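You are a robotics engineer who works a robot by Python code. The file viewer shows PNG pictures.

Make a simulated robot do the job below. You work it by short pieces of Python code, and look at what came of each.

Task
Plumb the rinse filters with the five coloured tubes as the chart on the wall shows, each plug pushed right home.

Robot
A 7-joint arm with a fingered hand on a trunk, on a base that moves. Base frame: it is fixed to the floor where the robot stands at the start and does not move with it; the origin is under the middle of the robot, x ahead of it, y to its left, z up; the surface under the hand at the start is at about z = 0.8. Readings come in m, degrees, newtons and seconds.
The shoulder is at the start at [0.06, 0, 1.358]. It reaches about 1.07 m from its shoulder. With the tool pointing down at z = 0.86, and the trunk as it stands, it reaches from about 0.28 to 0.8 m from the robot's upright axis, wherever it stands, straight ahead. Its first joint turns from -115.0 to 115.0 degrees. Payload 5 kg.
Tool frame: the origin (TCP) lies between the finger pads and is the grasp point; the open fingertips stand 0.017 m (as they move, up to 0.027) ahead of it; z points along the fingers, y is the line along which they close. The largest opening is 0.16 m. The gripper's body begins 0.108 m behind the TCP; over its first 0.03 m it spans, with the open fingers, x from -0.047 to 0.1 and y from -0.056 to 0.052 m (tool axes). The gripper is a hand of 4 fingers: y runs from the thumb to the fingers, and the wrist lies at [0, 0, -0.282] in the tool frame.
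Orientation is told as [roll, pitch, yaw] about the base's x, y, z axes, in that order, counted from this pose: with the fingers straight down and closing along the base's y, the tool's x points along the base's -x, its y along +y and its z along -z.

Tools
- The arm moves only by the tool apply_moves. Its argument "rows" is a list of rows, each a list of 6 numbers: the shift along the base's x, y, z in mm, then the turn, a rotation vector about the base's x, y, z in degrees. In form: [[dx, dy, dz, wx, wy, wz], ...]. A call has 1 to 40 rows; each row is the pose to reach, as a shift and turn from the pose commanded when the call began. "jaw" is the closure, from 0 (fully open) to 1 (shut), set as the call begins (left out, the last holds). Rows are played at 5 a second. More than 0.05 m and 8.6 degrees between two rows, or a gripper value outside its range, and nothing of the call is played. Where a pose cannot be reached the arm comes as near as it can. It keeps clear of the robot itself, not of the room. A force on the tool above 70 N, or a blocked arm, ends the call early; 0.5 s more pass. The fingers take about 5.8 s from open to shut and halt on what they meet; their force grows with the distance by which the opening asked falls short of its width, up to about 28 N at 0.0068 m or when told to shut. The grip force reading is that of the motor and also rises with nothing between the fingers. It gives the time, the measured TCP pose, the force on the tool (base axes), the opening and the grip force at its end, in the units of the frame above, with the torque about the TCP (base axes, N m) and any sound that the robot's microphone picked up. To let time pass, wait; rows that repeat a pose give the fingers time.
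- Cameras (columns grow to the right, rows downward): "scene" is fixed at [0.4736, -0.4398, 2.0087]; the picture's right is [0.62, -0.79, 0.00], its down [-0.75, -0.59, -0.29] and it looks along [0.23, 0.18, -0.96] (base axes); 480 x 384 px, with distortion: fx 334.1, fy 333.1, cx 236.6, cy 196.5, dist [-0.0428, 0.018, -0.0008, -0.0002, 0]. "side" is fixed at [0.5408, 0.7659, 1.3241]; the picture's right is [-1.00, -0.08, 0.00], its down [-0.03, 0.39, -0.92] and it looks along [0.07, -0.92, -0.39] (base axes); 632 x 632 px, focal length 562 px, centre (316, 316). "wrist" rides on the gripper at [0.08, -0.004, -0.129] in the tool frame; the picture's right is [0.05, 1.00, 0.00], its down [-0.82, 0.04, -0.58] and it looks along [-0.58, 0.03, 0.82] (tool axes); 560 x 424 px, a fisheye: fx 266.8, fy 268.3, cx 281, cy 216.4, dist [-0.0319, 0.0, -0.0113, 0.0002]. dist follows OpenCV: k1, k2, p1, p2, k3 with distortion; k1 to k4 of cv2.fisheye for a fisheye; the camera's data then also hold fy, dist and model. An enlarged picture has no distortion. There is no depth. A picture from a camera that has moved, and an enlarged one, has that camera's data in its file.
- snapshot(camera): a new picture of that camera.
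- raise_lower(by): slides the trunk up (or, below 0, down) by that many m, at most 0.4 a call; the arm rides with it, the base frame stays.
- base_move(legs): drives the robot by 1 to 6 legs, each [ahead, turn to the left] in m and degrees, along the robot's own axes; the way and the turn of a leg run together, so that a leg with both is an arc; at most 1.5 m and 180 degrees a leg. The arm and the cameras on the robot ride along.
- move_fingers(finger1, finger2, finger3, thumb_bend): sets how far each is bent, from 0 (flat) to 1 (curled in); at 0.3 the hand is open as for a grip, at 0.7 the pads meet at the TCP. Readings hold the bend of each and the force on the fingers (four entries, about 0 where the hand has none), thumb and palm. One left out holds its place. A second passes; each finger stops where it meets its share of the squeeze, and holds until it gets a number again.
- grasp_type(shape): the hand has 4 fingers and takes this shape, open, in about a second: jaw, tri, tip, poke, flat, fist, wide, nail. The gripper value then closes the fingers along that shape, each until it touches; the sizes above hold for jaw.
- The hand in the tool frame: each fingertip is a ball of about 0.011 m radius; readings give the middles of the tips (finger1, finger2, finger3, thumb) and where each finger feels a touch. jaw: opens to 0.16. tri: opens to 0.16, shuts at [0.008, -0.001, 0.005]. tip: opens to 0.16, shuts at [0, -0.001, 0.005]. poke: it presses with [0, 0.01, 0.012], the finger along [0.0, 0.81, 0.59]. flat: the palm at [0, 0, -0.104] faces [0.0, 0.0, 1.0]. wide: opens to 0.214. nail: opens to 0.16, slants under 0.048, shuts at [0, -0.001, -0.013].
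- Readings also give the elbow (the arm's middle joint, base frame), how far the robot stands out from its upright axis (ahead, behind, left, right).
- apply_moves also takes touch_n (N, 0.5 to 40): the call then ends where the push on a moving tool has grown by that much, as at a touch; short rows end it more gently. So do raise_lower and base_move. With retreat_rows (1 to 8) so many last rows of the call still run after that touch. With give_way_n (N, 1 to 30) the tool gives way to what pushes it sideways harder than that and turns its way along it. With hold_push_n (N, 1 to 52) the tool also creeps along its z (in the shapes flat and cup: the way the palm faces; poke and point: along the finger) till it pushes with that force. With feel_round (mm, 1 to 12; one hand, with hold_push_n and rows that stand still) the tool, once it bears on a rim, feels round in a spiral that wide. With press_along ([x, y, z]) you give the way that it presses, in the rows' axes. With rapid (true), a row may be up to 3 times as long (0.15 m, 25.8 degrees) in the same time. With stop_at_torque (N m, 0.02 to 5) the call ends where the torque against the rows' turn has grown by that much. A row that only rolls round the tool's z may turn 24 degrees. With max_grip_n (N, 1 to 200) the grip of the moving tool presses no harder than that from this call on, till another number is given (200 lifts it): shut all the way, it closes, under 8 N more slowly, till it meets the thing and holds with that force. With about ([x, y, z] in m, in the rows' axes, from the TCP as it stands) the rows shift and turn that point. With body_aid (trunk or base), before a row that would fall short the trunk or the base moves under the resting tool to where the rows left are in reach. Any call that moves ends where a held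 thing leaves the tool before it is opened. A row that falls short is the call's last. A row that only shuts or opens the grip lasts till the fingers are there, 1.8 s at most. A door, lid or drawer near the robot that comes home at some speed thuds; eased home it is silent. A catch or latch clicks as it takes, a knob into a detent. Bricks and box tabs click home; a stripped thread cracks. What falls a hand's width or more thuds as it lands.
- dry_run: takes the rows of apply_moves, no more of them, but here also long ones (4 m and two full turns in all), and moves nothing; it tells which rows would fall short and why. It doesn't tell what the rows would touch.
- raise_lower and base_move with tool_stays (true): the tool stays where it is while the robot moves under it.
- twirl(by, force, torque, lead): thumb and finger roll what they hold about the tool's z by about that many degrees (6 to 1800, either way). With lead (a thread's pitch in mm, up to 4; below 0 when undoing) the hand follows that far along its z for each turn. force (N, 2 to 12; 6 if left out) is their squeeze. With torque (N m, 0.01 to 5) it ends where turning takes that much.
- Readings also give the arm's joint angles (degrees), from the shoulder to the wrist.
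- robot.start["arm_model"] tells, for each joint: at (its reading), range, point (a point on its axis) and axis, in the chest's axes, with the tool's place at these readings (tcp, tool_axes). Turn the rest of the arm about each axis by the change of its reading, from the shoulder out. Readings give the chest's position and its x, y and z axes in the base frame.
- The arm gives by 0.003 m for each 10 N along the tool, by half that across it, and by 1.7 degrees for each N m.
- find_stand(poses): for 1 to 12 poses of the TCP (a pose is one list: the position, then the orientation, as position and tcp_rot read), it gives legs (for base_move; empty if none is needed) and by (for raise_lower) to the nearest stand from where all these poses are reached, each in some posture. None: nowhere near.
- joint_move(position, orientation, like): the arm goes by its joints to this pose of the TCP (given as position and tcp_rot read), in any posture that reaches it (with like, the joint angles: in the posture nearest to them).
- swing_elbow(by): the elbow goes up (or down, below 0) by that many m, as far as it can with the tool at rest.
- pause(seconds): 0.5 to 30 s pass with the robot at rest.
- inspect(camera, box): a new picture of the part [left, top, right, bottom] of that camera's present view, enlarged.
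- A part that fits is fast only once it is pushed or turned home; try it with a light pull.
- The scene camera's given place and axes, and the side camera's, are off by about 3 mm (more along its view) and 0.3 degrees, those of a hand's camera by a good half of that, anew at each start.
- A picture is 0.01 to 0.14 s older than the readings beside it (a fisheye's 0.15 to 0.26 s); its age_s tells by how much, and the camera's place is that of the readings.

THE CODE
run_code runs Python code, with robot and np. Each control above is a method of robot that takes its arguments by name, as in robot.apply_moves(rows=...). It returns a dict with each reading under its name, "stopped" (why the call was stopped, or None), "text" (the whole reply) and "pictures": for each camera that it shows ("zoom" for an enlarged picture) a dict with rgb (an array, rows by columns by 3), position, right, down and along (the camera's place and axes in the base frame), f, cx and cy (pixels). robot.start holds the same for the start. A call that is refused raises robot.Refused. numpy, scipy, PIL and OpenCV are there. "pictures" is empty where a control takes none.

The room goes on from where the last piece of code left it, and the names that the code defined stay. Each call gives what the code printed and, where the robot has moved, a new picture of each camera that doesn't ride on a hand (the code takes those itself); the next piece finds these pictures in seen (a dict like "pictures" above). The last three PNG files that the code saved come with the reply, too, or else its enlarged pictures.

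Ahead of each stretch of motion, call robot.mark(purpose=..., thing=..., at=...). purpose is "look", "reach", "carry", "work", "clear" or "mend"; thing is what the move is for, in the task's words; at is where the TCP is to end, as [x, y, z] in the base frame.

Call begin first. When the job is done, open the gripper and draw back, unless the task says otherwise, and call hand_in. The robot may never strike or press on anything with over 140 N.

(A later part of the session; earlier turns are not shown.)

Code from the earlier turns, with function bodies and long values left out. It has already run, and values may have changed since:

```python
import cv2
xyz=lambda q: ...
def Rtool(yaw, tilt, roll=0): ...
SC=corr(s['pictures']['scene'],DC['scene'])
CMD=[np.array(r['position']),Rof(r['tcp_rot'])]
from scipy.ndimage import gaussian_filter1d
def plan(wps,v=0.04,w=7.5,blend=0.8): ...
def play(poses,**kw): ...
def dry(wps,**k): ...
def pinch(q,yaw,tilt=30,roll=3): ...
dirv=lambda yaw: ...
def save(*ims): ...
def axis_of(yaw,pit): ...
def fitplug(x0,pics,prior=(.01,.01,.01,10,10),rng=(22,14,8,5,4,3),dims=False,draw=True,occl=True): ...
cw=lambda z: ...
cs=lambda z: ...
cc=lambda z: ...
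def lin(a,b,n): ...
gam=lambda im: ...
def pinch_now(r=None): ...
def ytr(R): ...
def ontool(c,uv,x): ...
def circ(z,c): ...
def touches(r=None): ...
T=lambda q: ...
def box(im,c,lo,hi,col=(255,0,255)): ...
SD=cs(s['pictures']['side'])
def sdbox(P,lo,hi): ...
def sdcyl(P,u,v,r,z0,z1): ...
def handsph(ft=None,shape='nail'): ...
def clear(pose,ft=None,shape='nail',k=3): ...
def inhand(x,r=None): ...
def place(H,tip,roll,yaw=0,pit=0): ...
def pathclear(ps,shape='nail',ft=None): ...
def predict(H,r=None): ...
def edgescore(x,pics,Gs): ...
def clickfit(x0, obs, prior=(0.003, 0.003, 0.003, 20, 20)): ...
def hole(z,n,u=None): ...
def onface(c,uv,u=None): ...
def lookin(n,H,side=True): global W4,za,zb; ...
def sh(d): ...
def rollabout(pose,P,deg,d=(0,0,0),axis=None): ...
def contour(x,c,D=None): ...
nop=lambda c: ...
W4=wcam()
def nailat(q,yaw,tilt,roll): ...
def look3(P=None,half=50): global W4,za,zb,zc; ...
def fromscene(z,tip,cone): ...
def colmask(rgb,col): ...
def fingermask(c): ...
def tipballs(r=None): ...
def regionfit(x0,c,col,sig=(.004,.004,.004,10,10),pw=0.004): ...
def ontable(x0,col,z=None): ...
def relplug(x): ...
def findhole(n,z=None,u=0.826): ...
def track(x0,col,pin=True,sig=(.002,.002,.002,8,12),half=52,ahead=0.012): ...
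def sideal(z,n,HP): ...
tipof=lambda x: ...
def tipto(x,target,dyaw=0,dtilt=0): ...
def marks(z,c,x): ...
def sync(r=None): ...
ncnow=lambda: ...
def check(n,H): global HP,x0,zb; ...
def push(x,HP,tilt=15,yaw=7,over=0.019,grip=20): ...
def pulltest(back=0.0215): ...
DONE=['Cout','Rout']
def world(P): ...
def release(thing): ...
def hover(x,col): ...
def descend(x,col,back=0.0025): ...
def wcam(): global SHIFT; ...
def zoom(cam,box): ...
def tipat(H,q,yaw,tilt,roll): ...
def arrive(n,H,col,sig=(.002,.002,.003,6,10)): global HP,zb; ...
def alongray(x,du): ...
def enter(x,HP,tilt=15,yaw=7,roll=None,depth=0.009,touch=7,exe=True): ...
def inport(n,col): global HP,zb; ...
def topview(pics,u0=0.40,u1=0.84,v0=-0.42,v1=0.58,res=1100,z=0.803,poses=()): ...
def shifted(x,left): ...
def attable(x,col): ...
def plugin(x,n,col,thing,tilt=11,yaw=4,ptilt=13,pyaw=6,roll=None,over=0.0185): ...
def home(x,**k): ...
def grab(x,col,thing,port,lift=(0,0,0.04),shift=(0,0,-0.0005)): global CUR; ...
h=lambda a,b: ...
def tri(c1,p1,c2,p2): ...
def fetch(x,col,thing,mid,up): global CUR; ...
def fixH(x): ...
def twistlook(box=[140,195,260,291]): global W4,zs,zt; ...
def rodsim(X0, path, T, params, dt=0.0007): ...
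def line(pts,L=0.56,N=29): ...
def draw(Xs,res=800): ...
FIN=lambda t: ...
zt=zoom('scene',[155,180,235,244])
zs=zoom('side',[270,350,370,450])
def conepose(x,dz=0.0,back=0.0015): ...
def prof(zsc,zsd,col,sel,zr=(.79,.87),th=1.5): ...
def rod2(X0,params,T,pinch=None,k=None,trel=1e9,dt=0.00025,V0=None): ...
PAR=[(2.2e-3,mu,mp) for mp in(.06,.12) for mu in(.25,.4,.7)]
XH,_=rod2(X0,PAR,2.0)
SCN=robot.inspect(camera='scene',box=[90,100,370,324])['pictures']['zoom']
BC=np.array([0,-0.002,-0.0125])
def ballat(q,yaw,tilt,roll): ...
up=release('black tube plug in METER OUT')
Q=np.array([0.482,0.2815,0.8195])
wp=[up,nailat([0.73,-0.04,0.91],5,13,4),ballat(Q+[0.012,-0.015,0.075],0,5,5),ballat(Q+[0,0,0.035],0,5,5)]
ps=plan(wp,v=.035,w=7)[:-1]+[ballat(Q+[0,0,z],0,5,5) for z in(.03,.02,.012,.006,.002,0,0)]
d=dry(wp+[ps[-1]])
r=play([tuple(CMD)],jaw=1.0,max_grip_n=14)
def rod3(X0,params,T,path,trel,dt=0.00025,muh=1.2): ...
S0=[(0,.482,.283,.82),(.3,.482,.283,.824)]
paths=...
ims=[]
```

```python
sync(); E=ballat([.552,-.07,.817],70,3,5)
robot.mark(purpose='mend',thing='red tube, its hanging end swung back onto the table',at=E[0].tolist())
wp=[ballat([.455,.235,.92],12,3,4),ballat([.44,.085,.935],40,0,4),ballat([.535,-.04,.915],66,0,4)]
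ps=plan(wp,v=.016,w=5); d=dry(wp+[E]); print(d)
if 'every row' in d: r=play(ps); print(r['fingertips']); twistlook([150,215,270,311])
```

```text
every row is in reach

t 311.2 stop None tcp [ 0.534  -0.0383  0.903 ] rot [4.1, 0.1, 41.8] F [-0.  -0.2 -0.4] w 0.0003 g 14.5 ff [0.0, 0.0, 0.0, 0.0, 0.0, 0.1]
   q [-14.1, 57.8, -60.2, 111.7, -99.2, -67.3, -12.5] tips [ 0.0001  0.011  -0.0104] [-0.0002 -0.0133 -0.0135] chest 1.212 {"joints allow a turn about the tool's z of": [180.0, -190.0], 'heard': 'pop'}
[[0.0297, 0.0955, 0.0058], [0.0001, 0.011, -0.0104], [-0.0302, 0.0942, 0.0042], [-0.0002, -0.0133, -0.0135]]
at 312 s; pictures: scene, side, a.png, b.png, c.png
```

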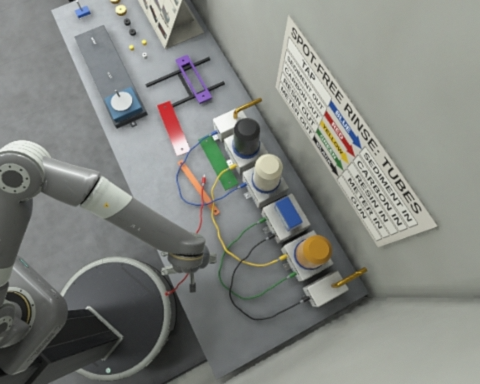

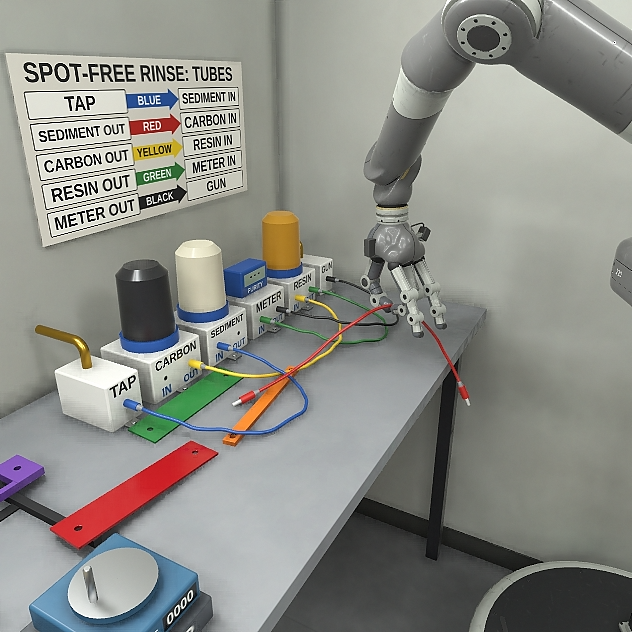

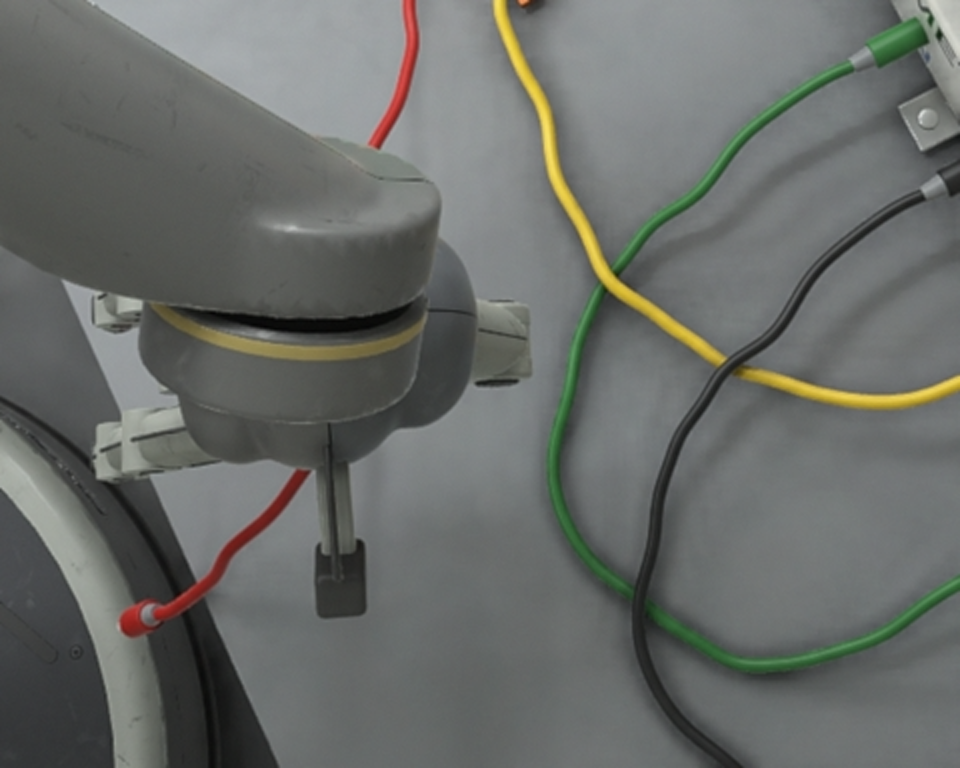

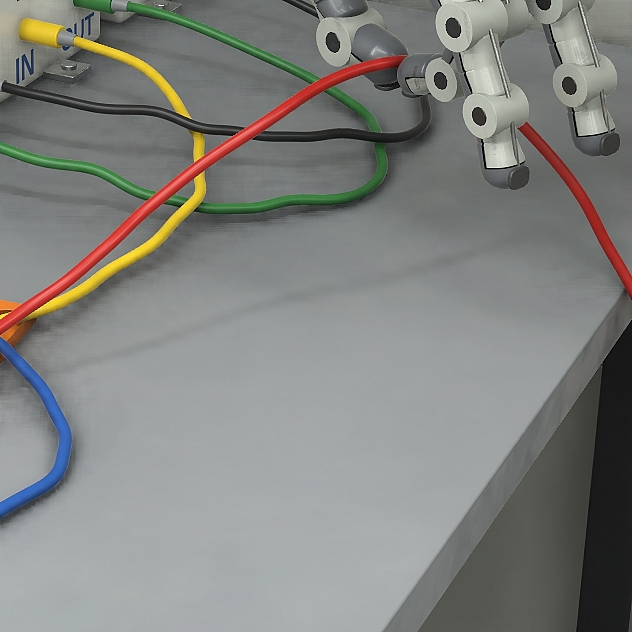

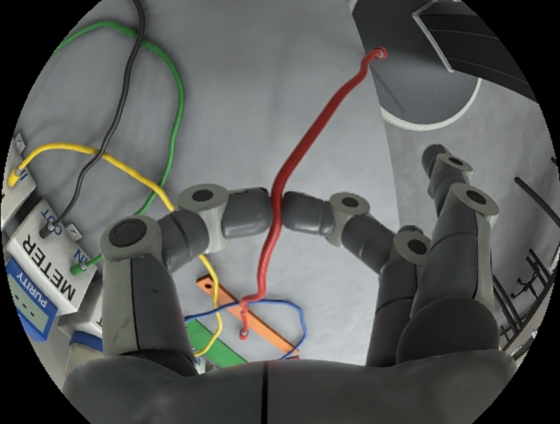

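```python
z1=zoom('side',[110,330,270,490]); z2=zoom('scene',[175,135,255,199])
def rod4(X0,params,T,path,k,trel,fixpitch,dt=0.00025):
    N=X0.shape[-2]; ds=0.0125; B=len(params); X=np.broadcast_to(X0,(B,N,3)).copy(); Vv=np.zeros_like(X)
    Lg3,mu,mp=[np.array(params)[:,j][:,None] for j in range(3)]; m=np.ones((B,N)); m[:,-4:-1]+=mp/ds/3; m[:,1:4]+=mp/ds/3; g=9.81; out=[]; ts=np.arange(0,T,dt)
    path=np.array(path,float); Pp=np.array([gaussian_filter1d(np.interp(ts,path[:,0],path[:,j]),500,mode='nearest') for j in range(1,6)]).T; off=X[:,k]-Pp[0,:3]
    for i,tt in enumerate(ts):
        e=X[:,1:]-X[:,:-1]; l=np.sqrt((e*e).sum(2))[...,None]; t=e/l; f=g*60/ds*(l-ds)/ds*t
        kk=(t[:,1:]-t[:,:-1])*(g*Lg3/ds**3)[...,None]; q=np.zeros_like(t); q[:,1:]+=kk; q[:,:-1]-=kk; f+=q-t*(q*t).sum(2)[...,None]
        F=np.zeros_like(X); F[:,:-1]+=f; F[:,1:]-=f; Vv+=dt*F/m[...,None]; Vv[...,2]-=g*dt; Vv*=1-4*dt
        Vv[:,1:-1]+=0.02*(Vv[:,2:]+Vv[:,:-2]-2*Vv[:,1:-1])
        d=np.stack([np.minimum(X[...,0]-0.45,0),0*X[...,0],np.maximum(X[...,2]-0.778,0)],-1); dn=np.sqrt((d*d).sum(2))+1e-9; n=d/dn[...,None]
        vn=(Vv*n).sum(2); jn=np.maximum(np.minimum((0.025-dn)/dt,0.2)-vn,0); vt=Vv-vn[...,None]*n; s=np.sqrt((vt*vt).sum(2))+1e-12
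        Vv=vt*np.maximum(1-mu*jn/s,0)[...,None]+(vn+jn)[...,None]*n
        if tt<trel:
            p=Pp[i,:3]+off*max(0,1-tt/0.5); Vv[:,k]=0.2*(p-X[:,k])/dt; y,pt=np.radians(Pp[i,3:]); L_=[np.array([-np.sin(y),np.cos(y),0])]
            if fixpitch: L_.append(np.array([-np.cos(y)*np.sin(pt),-np.sin(y)*np.sin(pt),np.cos(pt)]))
            for lt in L_: Vv[:,k+1]+=(0.2*((p-X[:,k+1])@lt)/dt-Vv[:,k+1]@lt)[:,None]*lt
        X+=dt*Vv
        if i%2000==0: out.append(X.copy())
    return X,np.array(out)
print(tri(cs(SD),(246,398),cc(SC),(203,182)),tri(cs(SD),(463,391),cc(SC),(167,292)))
X0=line([(.70,.255,.806),(.645,.13,.825),(.56,0.0,.91),(.535,-.04,.918),(.51,-.075,.91),(.44,-.10,.86),(.41,-.11,.76)],L=0.6,N=49); k=28; print(X0[k],X0[-1])
S0=[(0,.535,-.04,.918,55,0),(.6,.535,-.04,.918,55,0)]
paths={'a':S0+[(2,.55,0.0,1.07,60,0),(3.2,.52,0.0,1.07,88,0),(5.5,.52,-.02,.817,88,0)],
'b':S0+[(1.6,.545,-.03,1.0,62,0),(3.2,.50,-.03,1.0,92,0),(5.5,.515,-.03,.817,90,0)],
'c':S0+[(1.6,.545,-.02,1.03,62,15),(3.2,.515,-.0,1.03,90,15),(5.5,.515,-.04,.817,88,0)]}
ims=[]
for n,p in paths.items():
    X,o=rod4(X0,PAR,7,p,k,6,False); X2,o2=rod4(X0,PAR,7,p,k,6,True); ims.append(np.vstack([draw(X),draw(X2)])); print(n,o[:,1,0].round(2).tolist(),'\n',o[:,1,-1].round(2).tolist(),'\n',o2[:,1,0].round(2).tolist(),'\n',o2[:,1,-1].round(2).tolist())
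save(np.hstack([z1['rgb'],cv2.resize(z2['rgb'],(790,632))]),np.hstack(ims[:2]),ims[2])
```

```text
(array([0.6924, 0.231 , 0.81  ]), array([ 0.8,  0.2,  1. , -1.6])) (array([ 0.3902, -0.0743,  0.751 ]), array([ 0.4, -0. ,  0.6, -0.5]))
[ 0.5417 -0.0293  0.9159] [ 0.4103 -0.1099  0.7609]
a [[0.7, 0.26, 0.81], [0.7, 0.24, 0.8], [0.69, 0.24, 0.8], [0.68, 0.22, 0.8], [0.66, 0.18, 0.8], [0.65, 0.17, 0.8], [0.64, 0.17, 0.8], [0.63, 0.17, 0.8], [0.65, 0.2, 0.8], [0.67, 0.26, 0.8], [0.67, 0.28, 0.8], [0.67, 0.28, 0.8], [0.67, 0.28, 0.8], [0.67, 0.29, 0.8]] 
 [[0.41, -0.11, 0.76], [0.4, -0.14, 0.74], [0.42, -0.14, 0.78], [0.48, -0.14, 0.82], [0.47, -0.14, 0.88], [0.49, -0.15, 0.89], [0.5, -0.16, 0.89], [0.52, -0.16, 0.85], [0.51, -0.17, 0.8], [0.51, -0.22, 0.8], [0.51, -0.25, 0.8], [0.51, -0.27, 0.8], [0.51, -0.27, 0.8], [0.51, -0.27, 0.8]] 
 [[0.7, 0.26, 0.81], [0.69, 0.24, 0.8], [0.69, 0.24, 0.8], [0.68, 0.22, 0.8], [0.66, 0.19, 0.8], [0.65, 0.18, 0.8], [0.64, 0.17, 0.8], [0.64, 0.17, 0.8], [0.67, 0.23, 0.8], [0.68, 0.25, 0.8], [0.69, 0.27, 0.8], [0.69, 0.27, 0.8], [0.69, 0.27, 0.8], [0.69, 0.28, 0.8]] 
 [[0.41, -0.11, 0.76], [0.41, -0.17, 0.76], [0.43, -0.16, 0.79], [0.46, -0.15, 0.84], [0.47, -0.14, 0.89], [0.48, -0.15, 0.9], [0.5, -0.16, 0.9], [0.52, -0.17, 0.87], [0.51, -0.17, 0.81], [0.51, -0.22, 0.8], [0.51, -0.25, 0.8], [0.51, -0.27, 0.8], [0.51, -0.27, 0.8], [0.51, -0.27, 0.8]]
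b [[0.7, 0.26, 0.81], [0.7, 0.24, 0.8], [0.69, 0.24, 0.8], [0.68, 0.22, 0.8], [0.68, 0.21, 0.8], [0.67, 0.2, 0.8], [0.65, 0.2, 0.8], [0.65, 0.2, 0.8], [0.66, 0.23, 0.8], [0.67, 0.25, 0.8], [0.67, 0.26, 0.8], [0.67, 0.27, 0.8], [0.67, 0.27, 0.8], [0.67, 0.27, 0.8]] 
 [[0.41, -0.11, 0.76], [0.4, -0.14, 0.74], [0.42, -0.15, 0.77], [0.46, -0.16, 0.8], [0.48, -0.16, 0.81], [0.49, -0.17, 0.81], [0.5, -0.18, 0.81], [0.51, -0.2, 0.8], [0.51, -0.23, 0.8], [0.51, -0.26, 0.8], [0.51, -0.27, 0.8], [0.51, -0.28, 0.8], [0.51, -0.28, 0.8], [0.51, -0.28, 0.8]] 
 [[0.7, 0.26, 0.81], [0.69, 0.24, 0.8], [0.69, 0.24, 0.8], [0.68, 0.22, 0.8], [0.68, 0.21, 0.8], [0.67, 0.21, 0.8], [0.66, 0.2, 0.8], [0.65, 0.2, 0.8], [0.67, 0.22, 0.8], [0.67, 0.24, 0.8], [0.67, 0.26, 0.8], [0.68, 0.27, 0.8], [0.68, 0.27, 0.8], [0.67, 0.27, 0.8]] 
 [[0.41, -0.11, 0.76], [0.41, -0.17, 0.76], [0.43, -0.17, 0.78], [0.48, -0.17, 0.82], [0.47, -0.18, 0.83], [0.49, -0.19, 0.83], [0.5, -0.19, 0.83], [0.51, -0.2, 0.81], [0.51, -0.23, 0.8], [0.51, -0.26, 0.8], [0.51, -0.27, 0.8], [0.51, -0.28, 0.8], [0.51, -0.28, 0.8], [0.51, -0.28, 0.8]]
c [[0.7, 0.26, 0.81], [0.7, 0.24, 0.8], [0.69, 0.23, 0.8], [0.68, 0.21, 0.8], [0.67, 0.2, 0.8], [0.67, 0.2, 0.8], [0.66, 0.2, 0.8], [0.66, 0.2, 0.8], [0.67, 0.23, 0.8], [0.68, 0.25, 0.8], [0.68, 0.26, 0.8], [0.68, 0.26, 0.8], [0.68, 0.26, 0.8], [0.68, 0.26, 0.8]] 
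 [[0.41, -0.11, 0.76], [0.4, -0.14, 0.74], [0.42, -0.15, 0.78], [0.49, -0.15, 0.82], [0.48, -0.16, 0.85], [0.49, -0.15, 0.84], [0.51, -0.15, 0.84], [0.52, -0.15, 0.81], [0.51, -0.2, 0.8], [0.51, -0.24, 0.8], [0.51, -0.27, 0.8], [0.51, -0.29, 0.8], [0.51, -0.29, 0.8], [0.51, -0.29, 0.8]] 
 [[0.7, 0.26, 0.81], [0.69, 0.24, 0.8], [0.69, 0.24, 0.8], [0.68, 0.21, 0.8], [0.67, 0.2, 0.8], [0.67, 0.2, 0.8], [0.66, 0.19, 0.8], [0.66, 0.19, 0.8], [0.67, 0.23, 0.8], [0.68, 0.24, 0.8], [0.68, 0.26, 0.8], [0.68, 0.26, 0.8], [0.68, 0.26, 0.8], [0.68, 0.26, 0.8]] 
 [[0.41, -0.11, 0.76], [0.41, -0.17, 0.76], [0.43, -0.16, 0.79], [0.49, -0.15, 0.82], [0.49, -0.15, 0.83], [0.5, -0.15, 0.83], [0.51, -0.14, 0.83], [0.52, -0.15, 0.81], [0.51, -0.21, 0.8], [0.51, -0.25, 0.8], [0.51, -0.27, 0.8], [0.51, -0.29, 0.8], [0.51, -0.29, 0.8], [0.51, -0.29, 0.8]]
at 312 s; pictures: a.png, b.png, c.png
```

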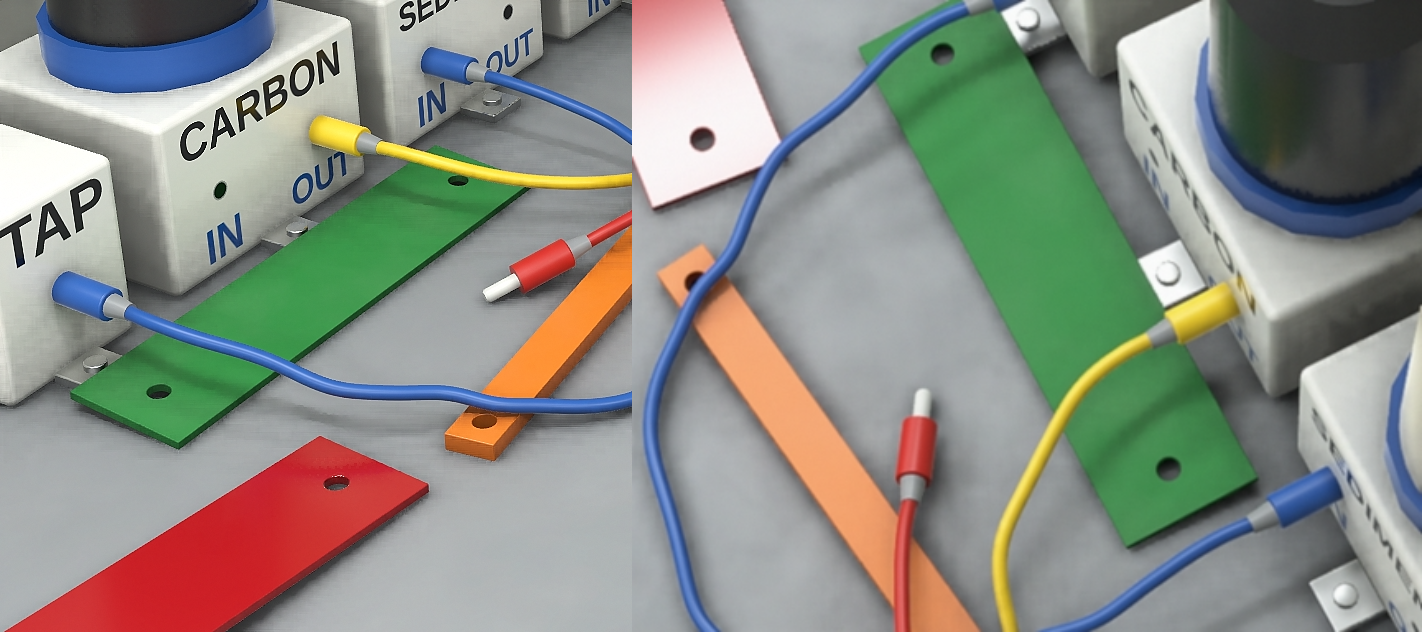

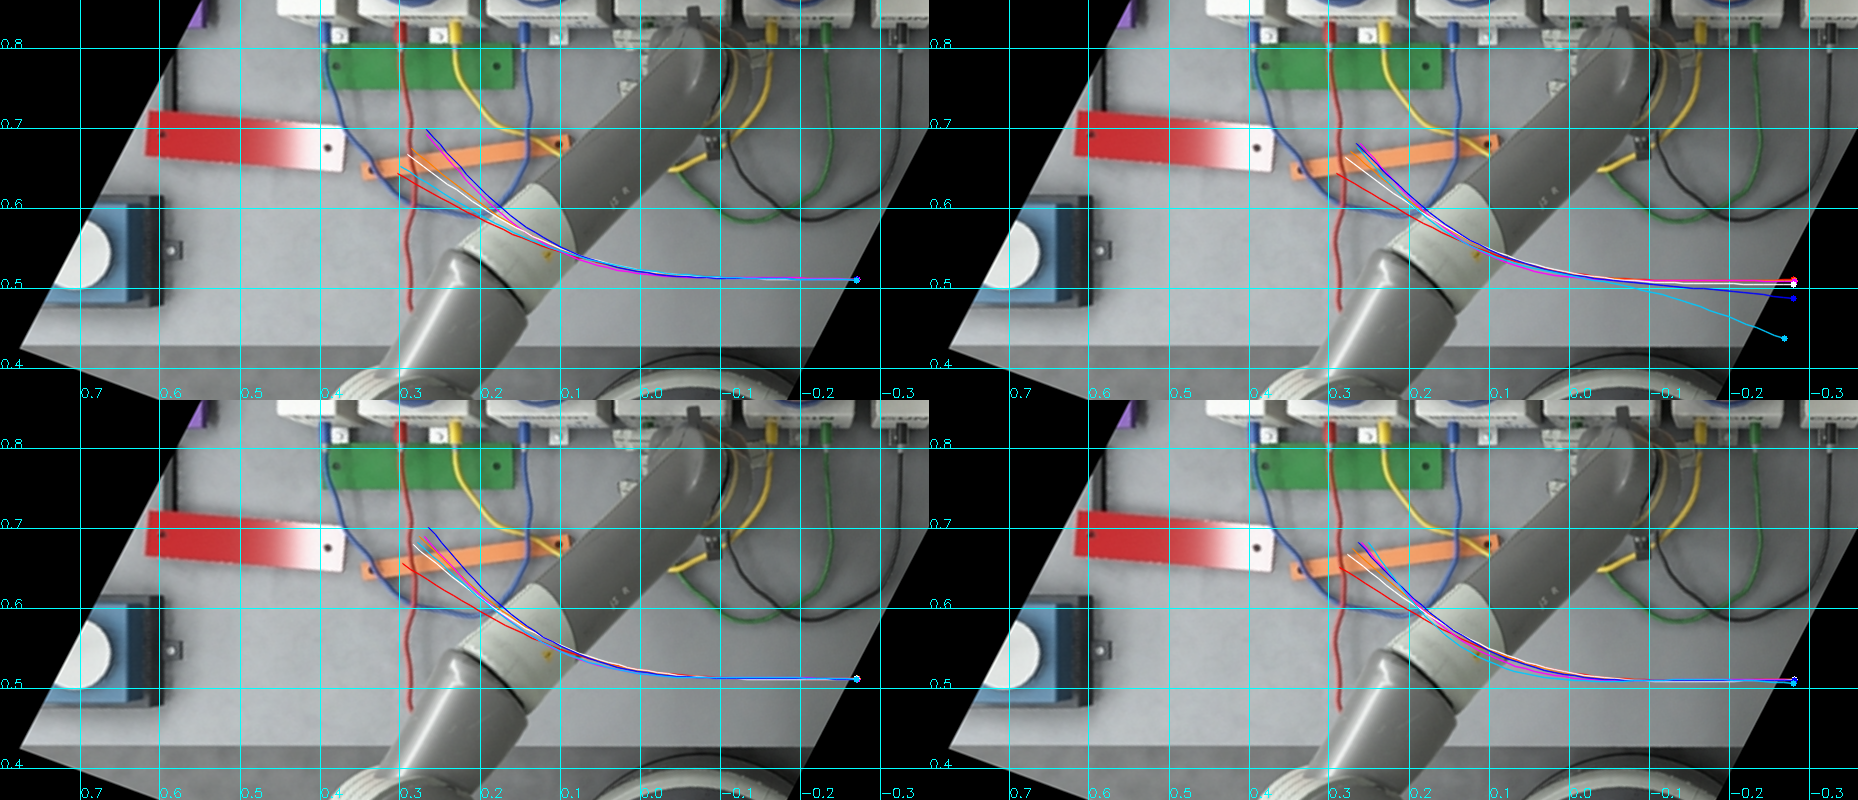

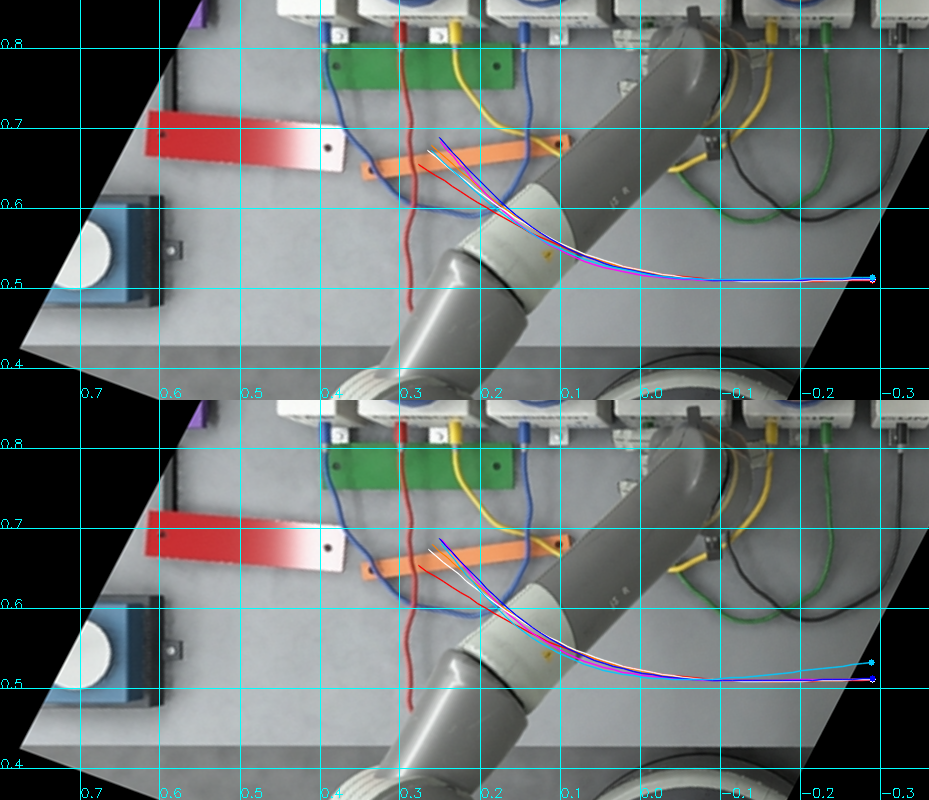

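```python
paths={'a':S0+[(2,.60,0.08,1.14,58,0),(3.4,.515,0.11,1.14,88,0),(4.8,.515,-.02,1.0,88,0),(6,.515,-.03,.817,88,0)],
'b':S0+[(2,.60,0.08,1.14,58,0),(3.4,.515,0.08,1.14,88,0),(6,.515,-.03,.817,88,0)],
'c':S0+[(2,.59,0.06,1.12,58,15),(3.4,.515,0.08,1.12,88,15),(4.8,.515,-.02,1.0,88,0),(6,.515,-.03,.817,88,0)]}
ims=[]
for n,p in paths.items():
    X,o=rod4(X0,PAR,7.5,p,k,6.5,False); X2,o2=rod4(X0,PAR,7.5,p,k,6.5,True); ims.append(np.vstack([draw(X),draw(X2)])); print(n,o[:,1,0].round(2).tolist(),'\n',o[:,1,-1].round(2).tolist(),'\n',o2[:,1,0].round(2).tolist(),'\n',o2[:,1,-1].round(2).tolist())
save(*ims)
```

```text
a [[0.7, 0.26, 0.81], [0.7, 0.24, 0.8], [0.7, 0.25, 0.8], [0.69, 0.23, 0.8], [0.65, 0.15, 0.81], [0.63, 0.2, 0.83], [0.57, 0.21, 0.83], [0.52, 0.22, 0.82], [0.51, 0.22, 0.8], [0.51, 0.22, 0.8], [0.51, 0.28, 0.8], [0.51, 0.31, 0.8], [0.51, 0.32, 0.8], [0.51, 0.32, 0.8], [0.51, 0.32, 0.8]] 
 [[0.41, -0.11, 0.76], [0.4, -0.14, 0.75], [0.44, -0.13, 0.8], [0.49, -0.09, 0.87], [0.51, -0.07, 0.97], [0.51, -0.07, 0.98], [0.51, -0.07, 0.98], [0.51, -0.07, 0.97], [0.51, -0.11, 0.9], [0.51, -0.11, 0.82], [0.51, -0.19, 0.8], [0.51, -0.26, 0.8], [0.51, -0.28, 0.8], [0.51, -0.28, 0.8], [0.51, -0.28, 0.8]] 
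 [[0.7, 0.26, 0.81], [0.7, 0.25, 0.8], [0.7, 0.25, 0.8], [0.69, 0.23, 0.8], [0.65, 0.15, 0.82], [0.64, 0.21, 0.84], [0.57, 0.21, 0.83], [0.52, 0.24, 0.83], [0.51, 0.23, 0.8], [0.51, 0.23, 0.8], [0.52, 0.28, 0.8], [0.52, 0.31, 0.8], [0.52, 0.32, 0.8], [0.52, 0.32, 0.8], [0.52, 0.32, 0.8]] 
 [[0.41, -0.11, 0.76], [0.41, -0.17, 0.76], [0.46, -0.14, 0.81], [0.48, -0.1, 0.89], [0.51, -0.06, 0.96], [0.51, -0.06, 0.97], [0.51, -0.06, 0.97], [0.51, -0.06, 0.96], [0.51, -0.11, 0.91], [0.51, -0.15, 0.86], [0.51, -0.19, 0.8], [0.51, -0.26, 0.8], [0.51, -0.28, 0.8], [0.51, -0.28, 0.8], [0.51, -0.28, 0.8]]
b [[0.7, 0.26, 0.81], [0.7, 0.24, 0.8], [0.7, 0.25, 0.8], [0.69, 0.23, 0.8], [0.65, 0.15, 0.81], [0.63, 0.19, 0.83], [0.57, 0.19, 0.83], [0.52, 0.2, 0.81], [0.51, 0.2, 0.8], [0.51, 0.2, 0.8], [0.51, 0.2, 0.8], [0.53, 0.33, 0.8], [0.52, 0.32, 0.8], [0.52, 0.32, 0.8], [0.52, 0.32, 0.8]] 
 [[0.41, -0.11, 0.76], [0.4, -0.14, 0.75], [0.44, -0.13, 0.8], [0.49, -0.09, 0.87], [0.51, -0.07, 0.97], [0.51, -0.08, 0.98], [0.51, -0.09, 0.98], [0.51, -0.1, 0.97], [0.51, -0.09, 0.87], [0.51, -0.1, 0.8], [0.51, -0.19, 0.8], [0.51, -0.24, 0.81], [0.5, -0.28, 0.8], [0.5, -0.28, 0.8], [0.5, -0.28, 0.8]] 
 [[0.7, 0.26, 0.81], [0.7, 0.25, 0.8], [0.7, 0.25, 0.8], [0.69, 0.23, 0.8], [0.65, 0.15, 0.82], [0.64, 0.21, 0.84], [0.57, 0.19, 0.83], [0.52, 0.21, 0.82], [0.51, 0.21, 0.8], [0.51, 0.21, 0.8], [0.51, 0.22, 0.8], [0.53, 0.33, 0.8], [0.53, 0.32, 0.8], [0.53, 0.32, 0.8], [0.53, 0.32, 0.8]] 
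 [[0.41, -0.11, 0.76], [0.41, -0.17, 0.76], [0.46, -0.14, 0.81], [0.48, -0.1, 0.89], [0.51, -0.06, 0.96], [0.51, -0.07, 0.97], [0.51, -0.08, 0.97], [0.51, -0.09, 0.96], [0.51, -0.11, 0.89], [0.51, -0.13, 0.83], [0.51, -0.19, 0.8], [0.51, -0.24, 0.8], [0.5, -0.28, 0.8], [0.5, -0.28, 0.8], [0.5, -0.28, 0.8]]
c [[0.7, 0.26, 0.81], [0.7, 0.24, 0.8], [0.7, 0.25, 0.8], [0.69, 0.23, 0.8], [0.65, 0.16, 0.8], [0.62, 0.17, 0.81], [0.57, 0.19, 0.81], [0.53, 0.19, 0.8], [0.53, 0.19, 0.8], [0.53, 0.19, 0.8], [0.53, 0.25, 0.8], [0.53, 0.31, 0.8], [0.54, 0.32, 0.8], [0.54, 0.32, 0.8], [0.54, 0.32, 0.8]] 
 [[0.41, -0.11, 0.76], [0.4, -0.14, 0.75], [0.43, -0.13, 0.8], [0.49, -0.1, 0.86], [0.5, -0.09, 0.95], [0.5, -0.1, 0.96], [0.51, -0.09, 0.96], [0.51, -0.1, 0.95], [0.51, -0.1, 0.87], [0.51, -0.12, 0.81], [0.51, -0.2, 0.8], [0.51, -0.26, 0.8], [0.51, -0.28, 0.8], [0.51, -0.28, 0.8], [0.51, -0.28, 0.8]] 
 [[0.7, 0.26, 0.81], [0.7, 0.25, 0.8], [0.7, 0.25, 0.8], [0.69, 0.23, 0.8], [0.65, 0.15, 0.81], [0.64, 0.2, 0.83], [0.57, 0.2, 0.83], [0.53, 0.22, 0.82], [0.51, 0.22, 0.8], [0.51, 0.22, 0.8], [0.52, 0.28, 0.8], [0.52, 0.31, 0.8], [0.52, 0.32, 0.8], [0.52, 0.32, 0.8], [0.52, 0.32, 0.8]] 
 [[0.41, -0.11, 0.76], [0.41, -0.17, 0.76], [0.45, -0.14, 0.8], [0.49, -0.1, 0.86], [0.52, -0.06, 0.92], [0.51, -0.06, 0.92], [0.51, -0.06, 0.92], [0.51, -0.07, 0.92], [0.51, -0.11, 0.88], [0.51, -0.16, 0.85], [0.51, -0.19, 0.8], [0.51, -0.26, 0.8], [0.51, -0.28, 0.8], [0.51, -0.28, 0.8], [0.51, -0.28, 0.8]]
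at 312 s; pictures: a.png, b.png, c.png
```

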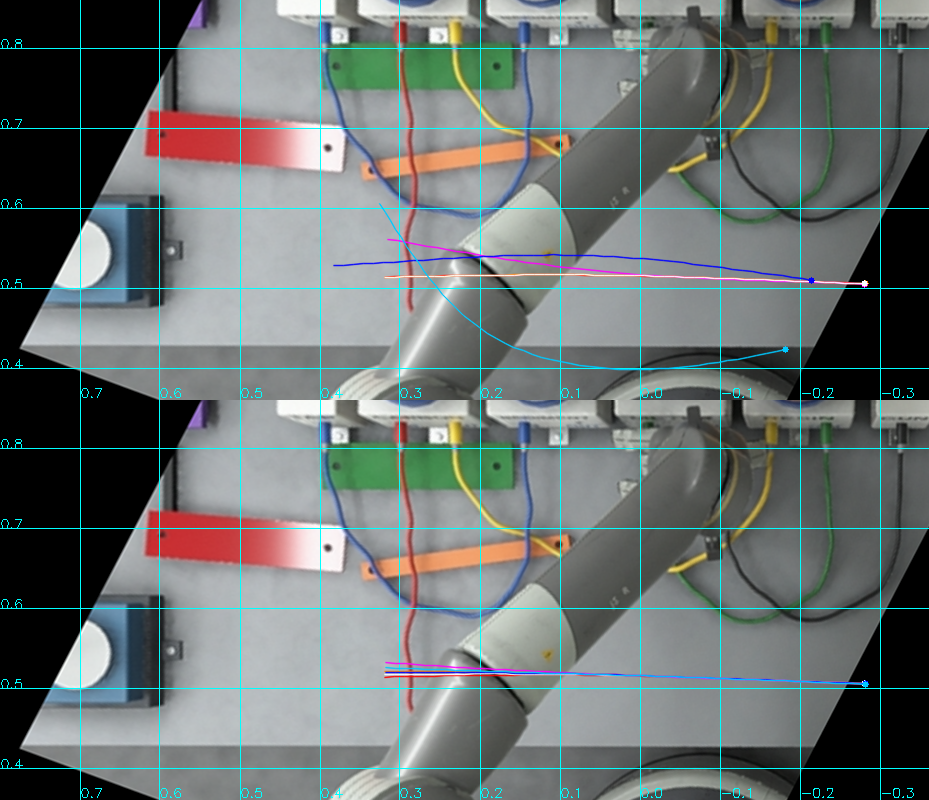

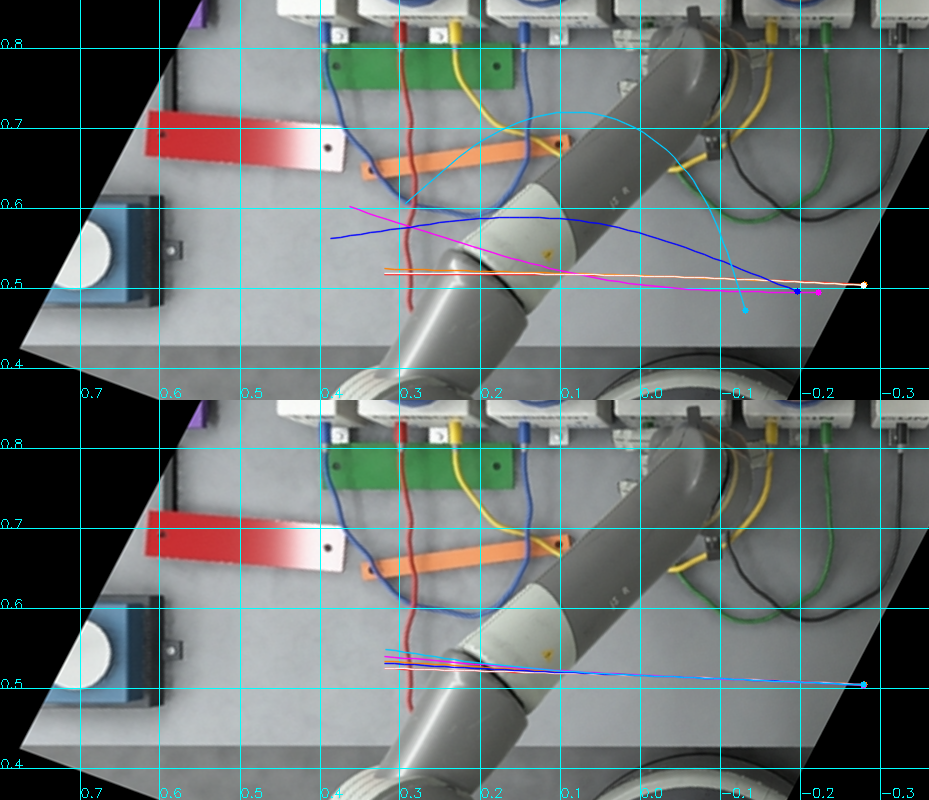

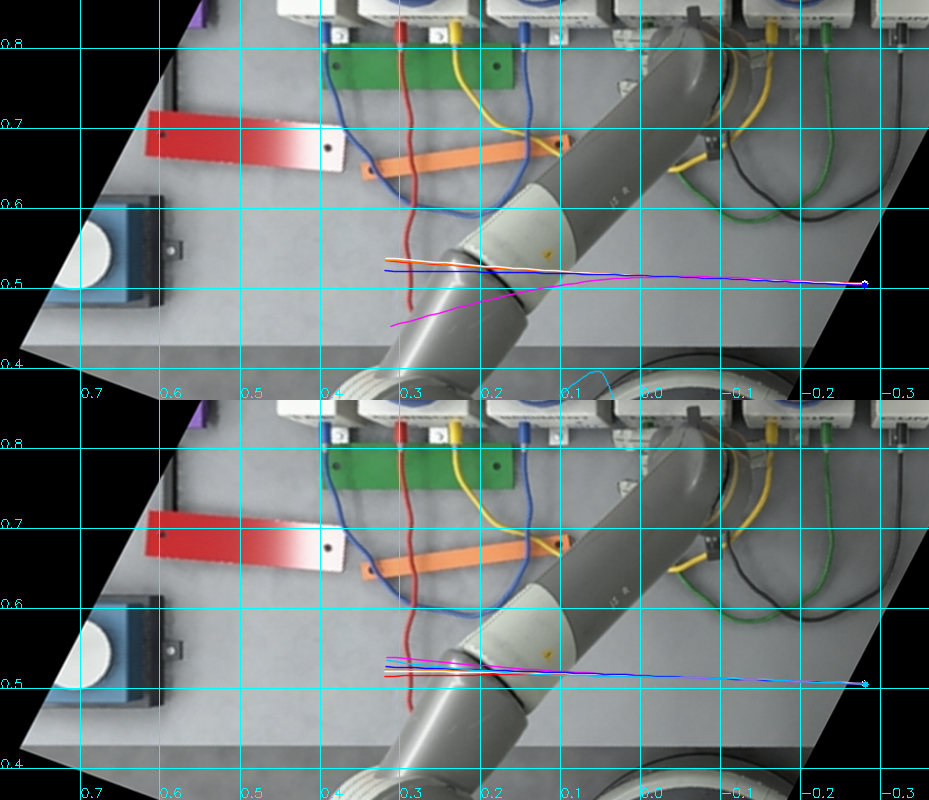

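```python
DONE.remove('Cin'); sync()
robot.mark(purpose='mend',thing='red tube, laid straight on the table again',at=ballat([.515,-.03,.817],90,0,4)[0].tolist())
wp=[ballat([.555,0.0,1.04],66,0,4),ballat([.61,.10,1.15],68,0,4),ballat([.52,.12,1.14],94,0,4)]
ps=plan(wp,v=.018,w=4); d=dry(wp+[ballat([.515,-.02,1.0],94,0,4),ballat([.515,-.03,.817],94,0,4)]); print(d)
def both():
    global zt,zs,W4,SCN
    SCN=zoom('scene',[90,130,350,338]); W4=wcam(); save(cv2.resize(SCN['rgb'],None,fx=2,fy=2,interpolation=cv2.INTER_CUBIC),cv2.resize(W4['rgb'],None,fx=2,fy=2),draw([]))
if 'every row' in d: r=play(ps); both()
```

```text
every row is in reach

t 317.2 stop None tcp [0.5171 0.1183 1.1262] rot [4.1, -0.1, 69.7] F [-1.2  0.   0. ] w 0.0003 g 13.7 ff [0.0, 0.1, 0.0, 0.1, 0.0, 0.0]
   q [-44.1, 34.8, -75.5, 106.6, -120.3, -85.7, 2.1] tips [ 0.0001  0.011  -0.0104] [-0.0002 -0.0133 -0.0135] chest 1.2115 {"joints allow a turn about the tool's z of": [170.0, -190.0]}
at 317 s; pictures: scene, side, a.png, b.png, c.png
```

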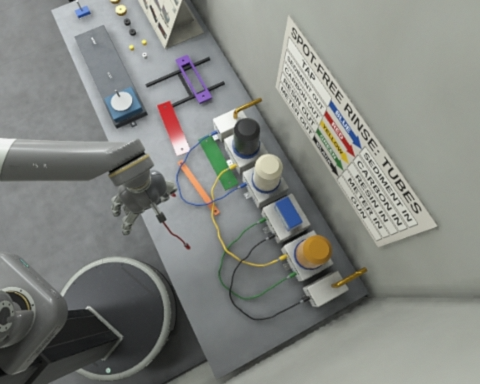

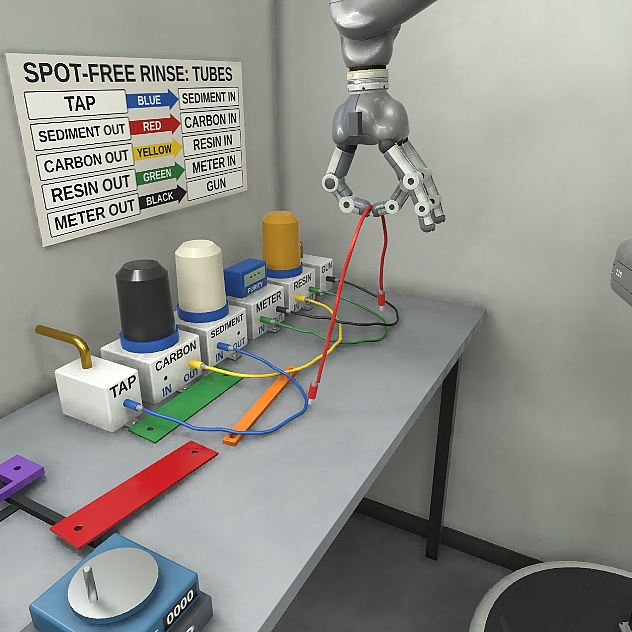

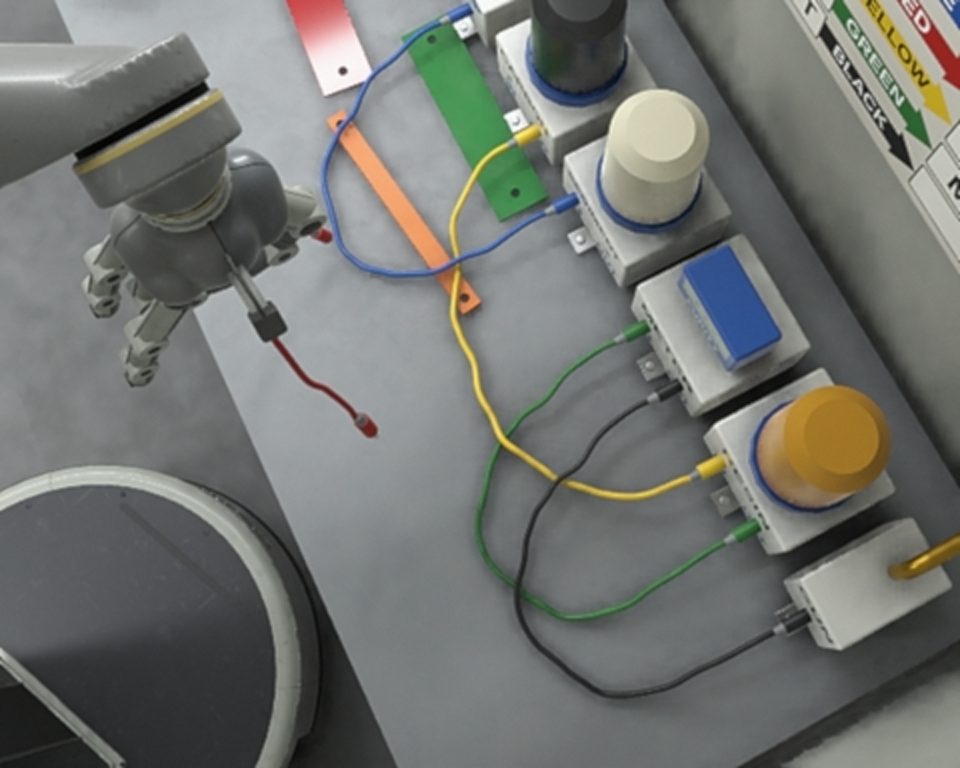

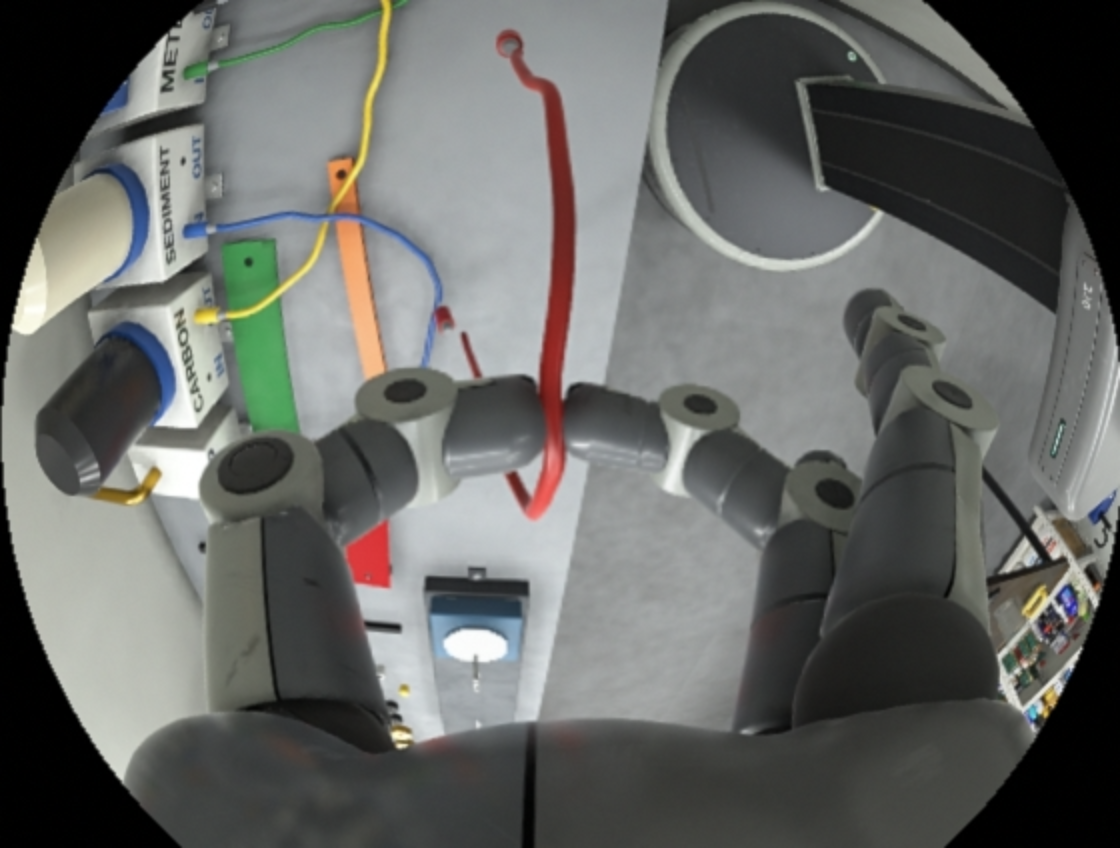

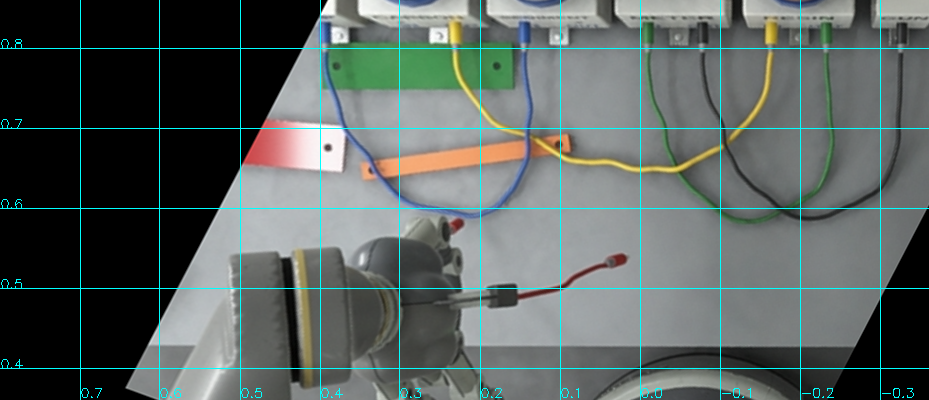

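```python
wp=[ballat([.465,.12,1.125],98,0,6),ballat([.468,.09,1.09],98,0,6),ballat([.50,-.035,0.985],94,0,4)]
ps=plan(wp,v=.014,w=4); d=dry(wp); print(d)
if 'every row' in d: r=play(ps); both()
```

```text
every row is in reach

t 325.4 stop None tcp [ 0.4973 -0.0369  0.9713] rot [4.0, -0.1, 70.0] F [-0.4  0.   0. ] w 0.0003 g 13.9 ff [0.0, 0.1, 0.0, 0.0, 0.1, 0.0]
   q [-19.5, 44.9, -63.8, 118.3, -113.4, -64.3, -35.1] tips [ 0.0001  0.011  -0.0104] [-0.0002 -0.0133 -0.0135] chest 1.2116 {"joints allow a turn about the tool's z of": [210.0, -170.0]}
at 325 s; pictures: scene, side, a.png, b.png, c.png
```

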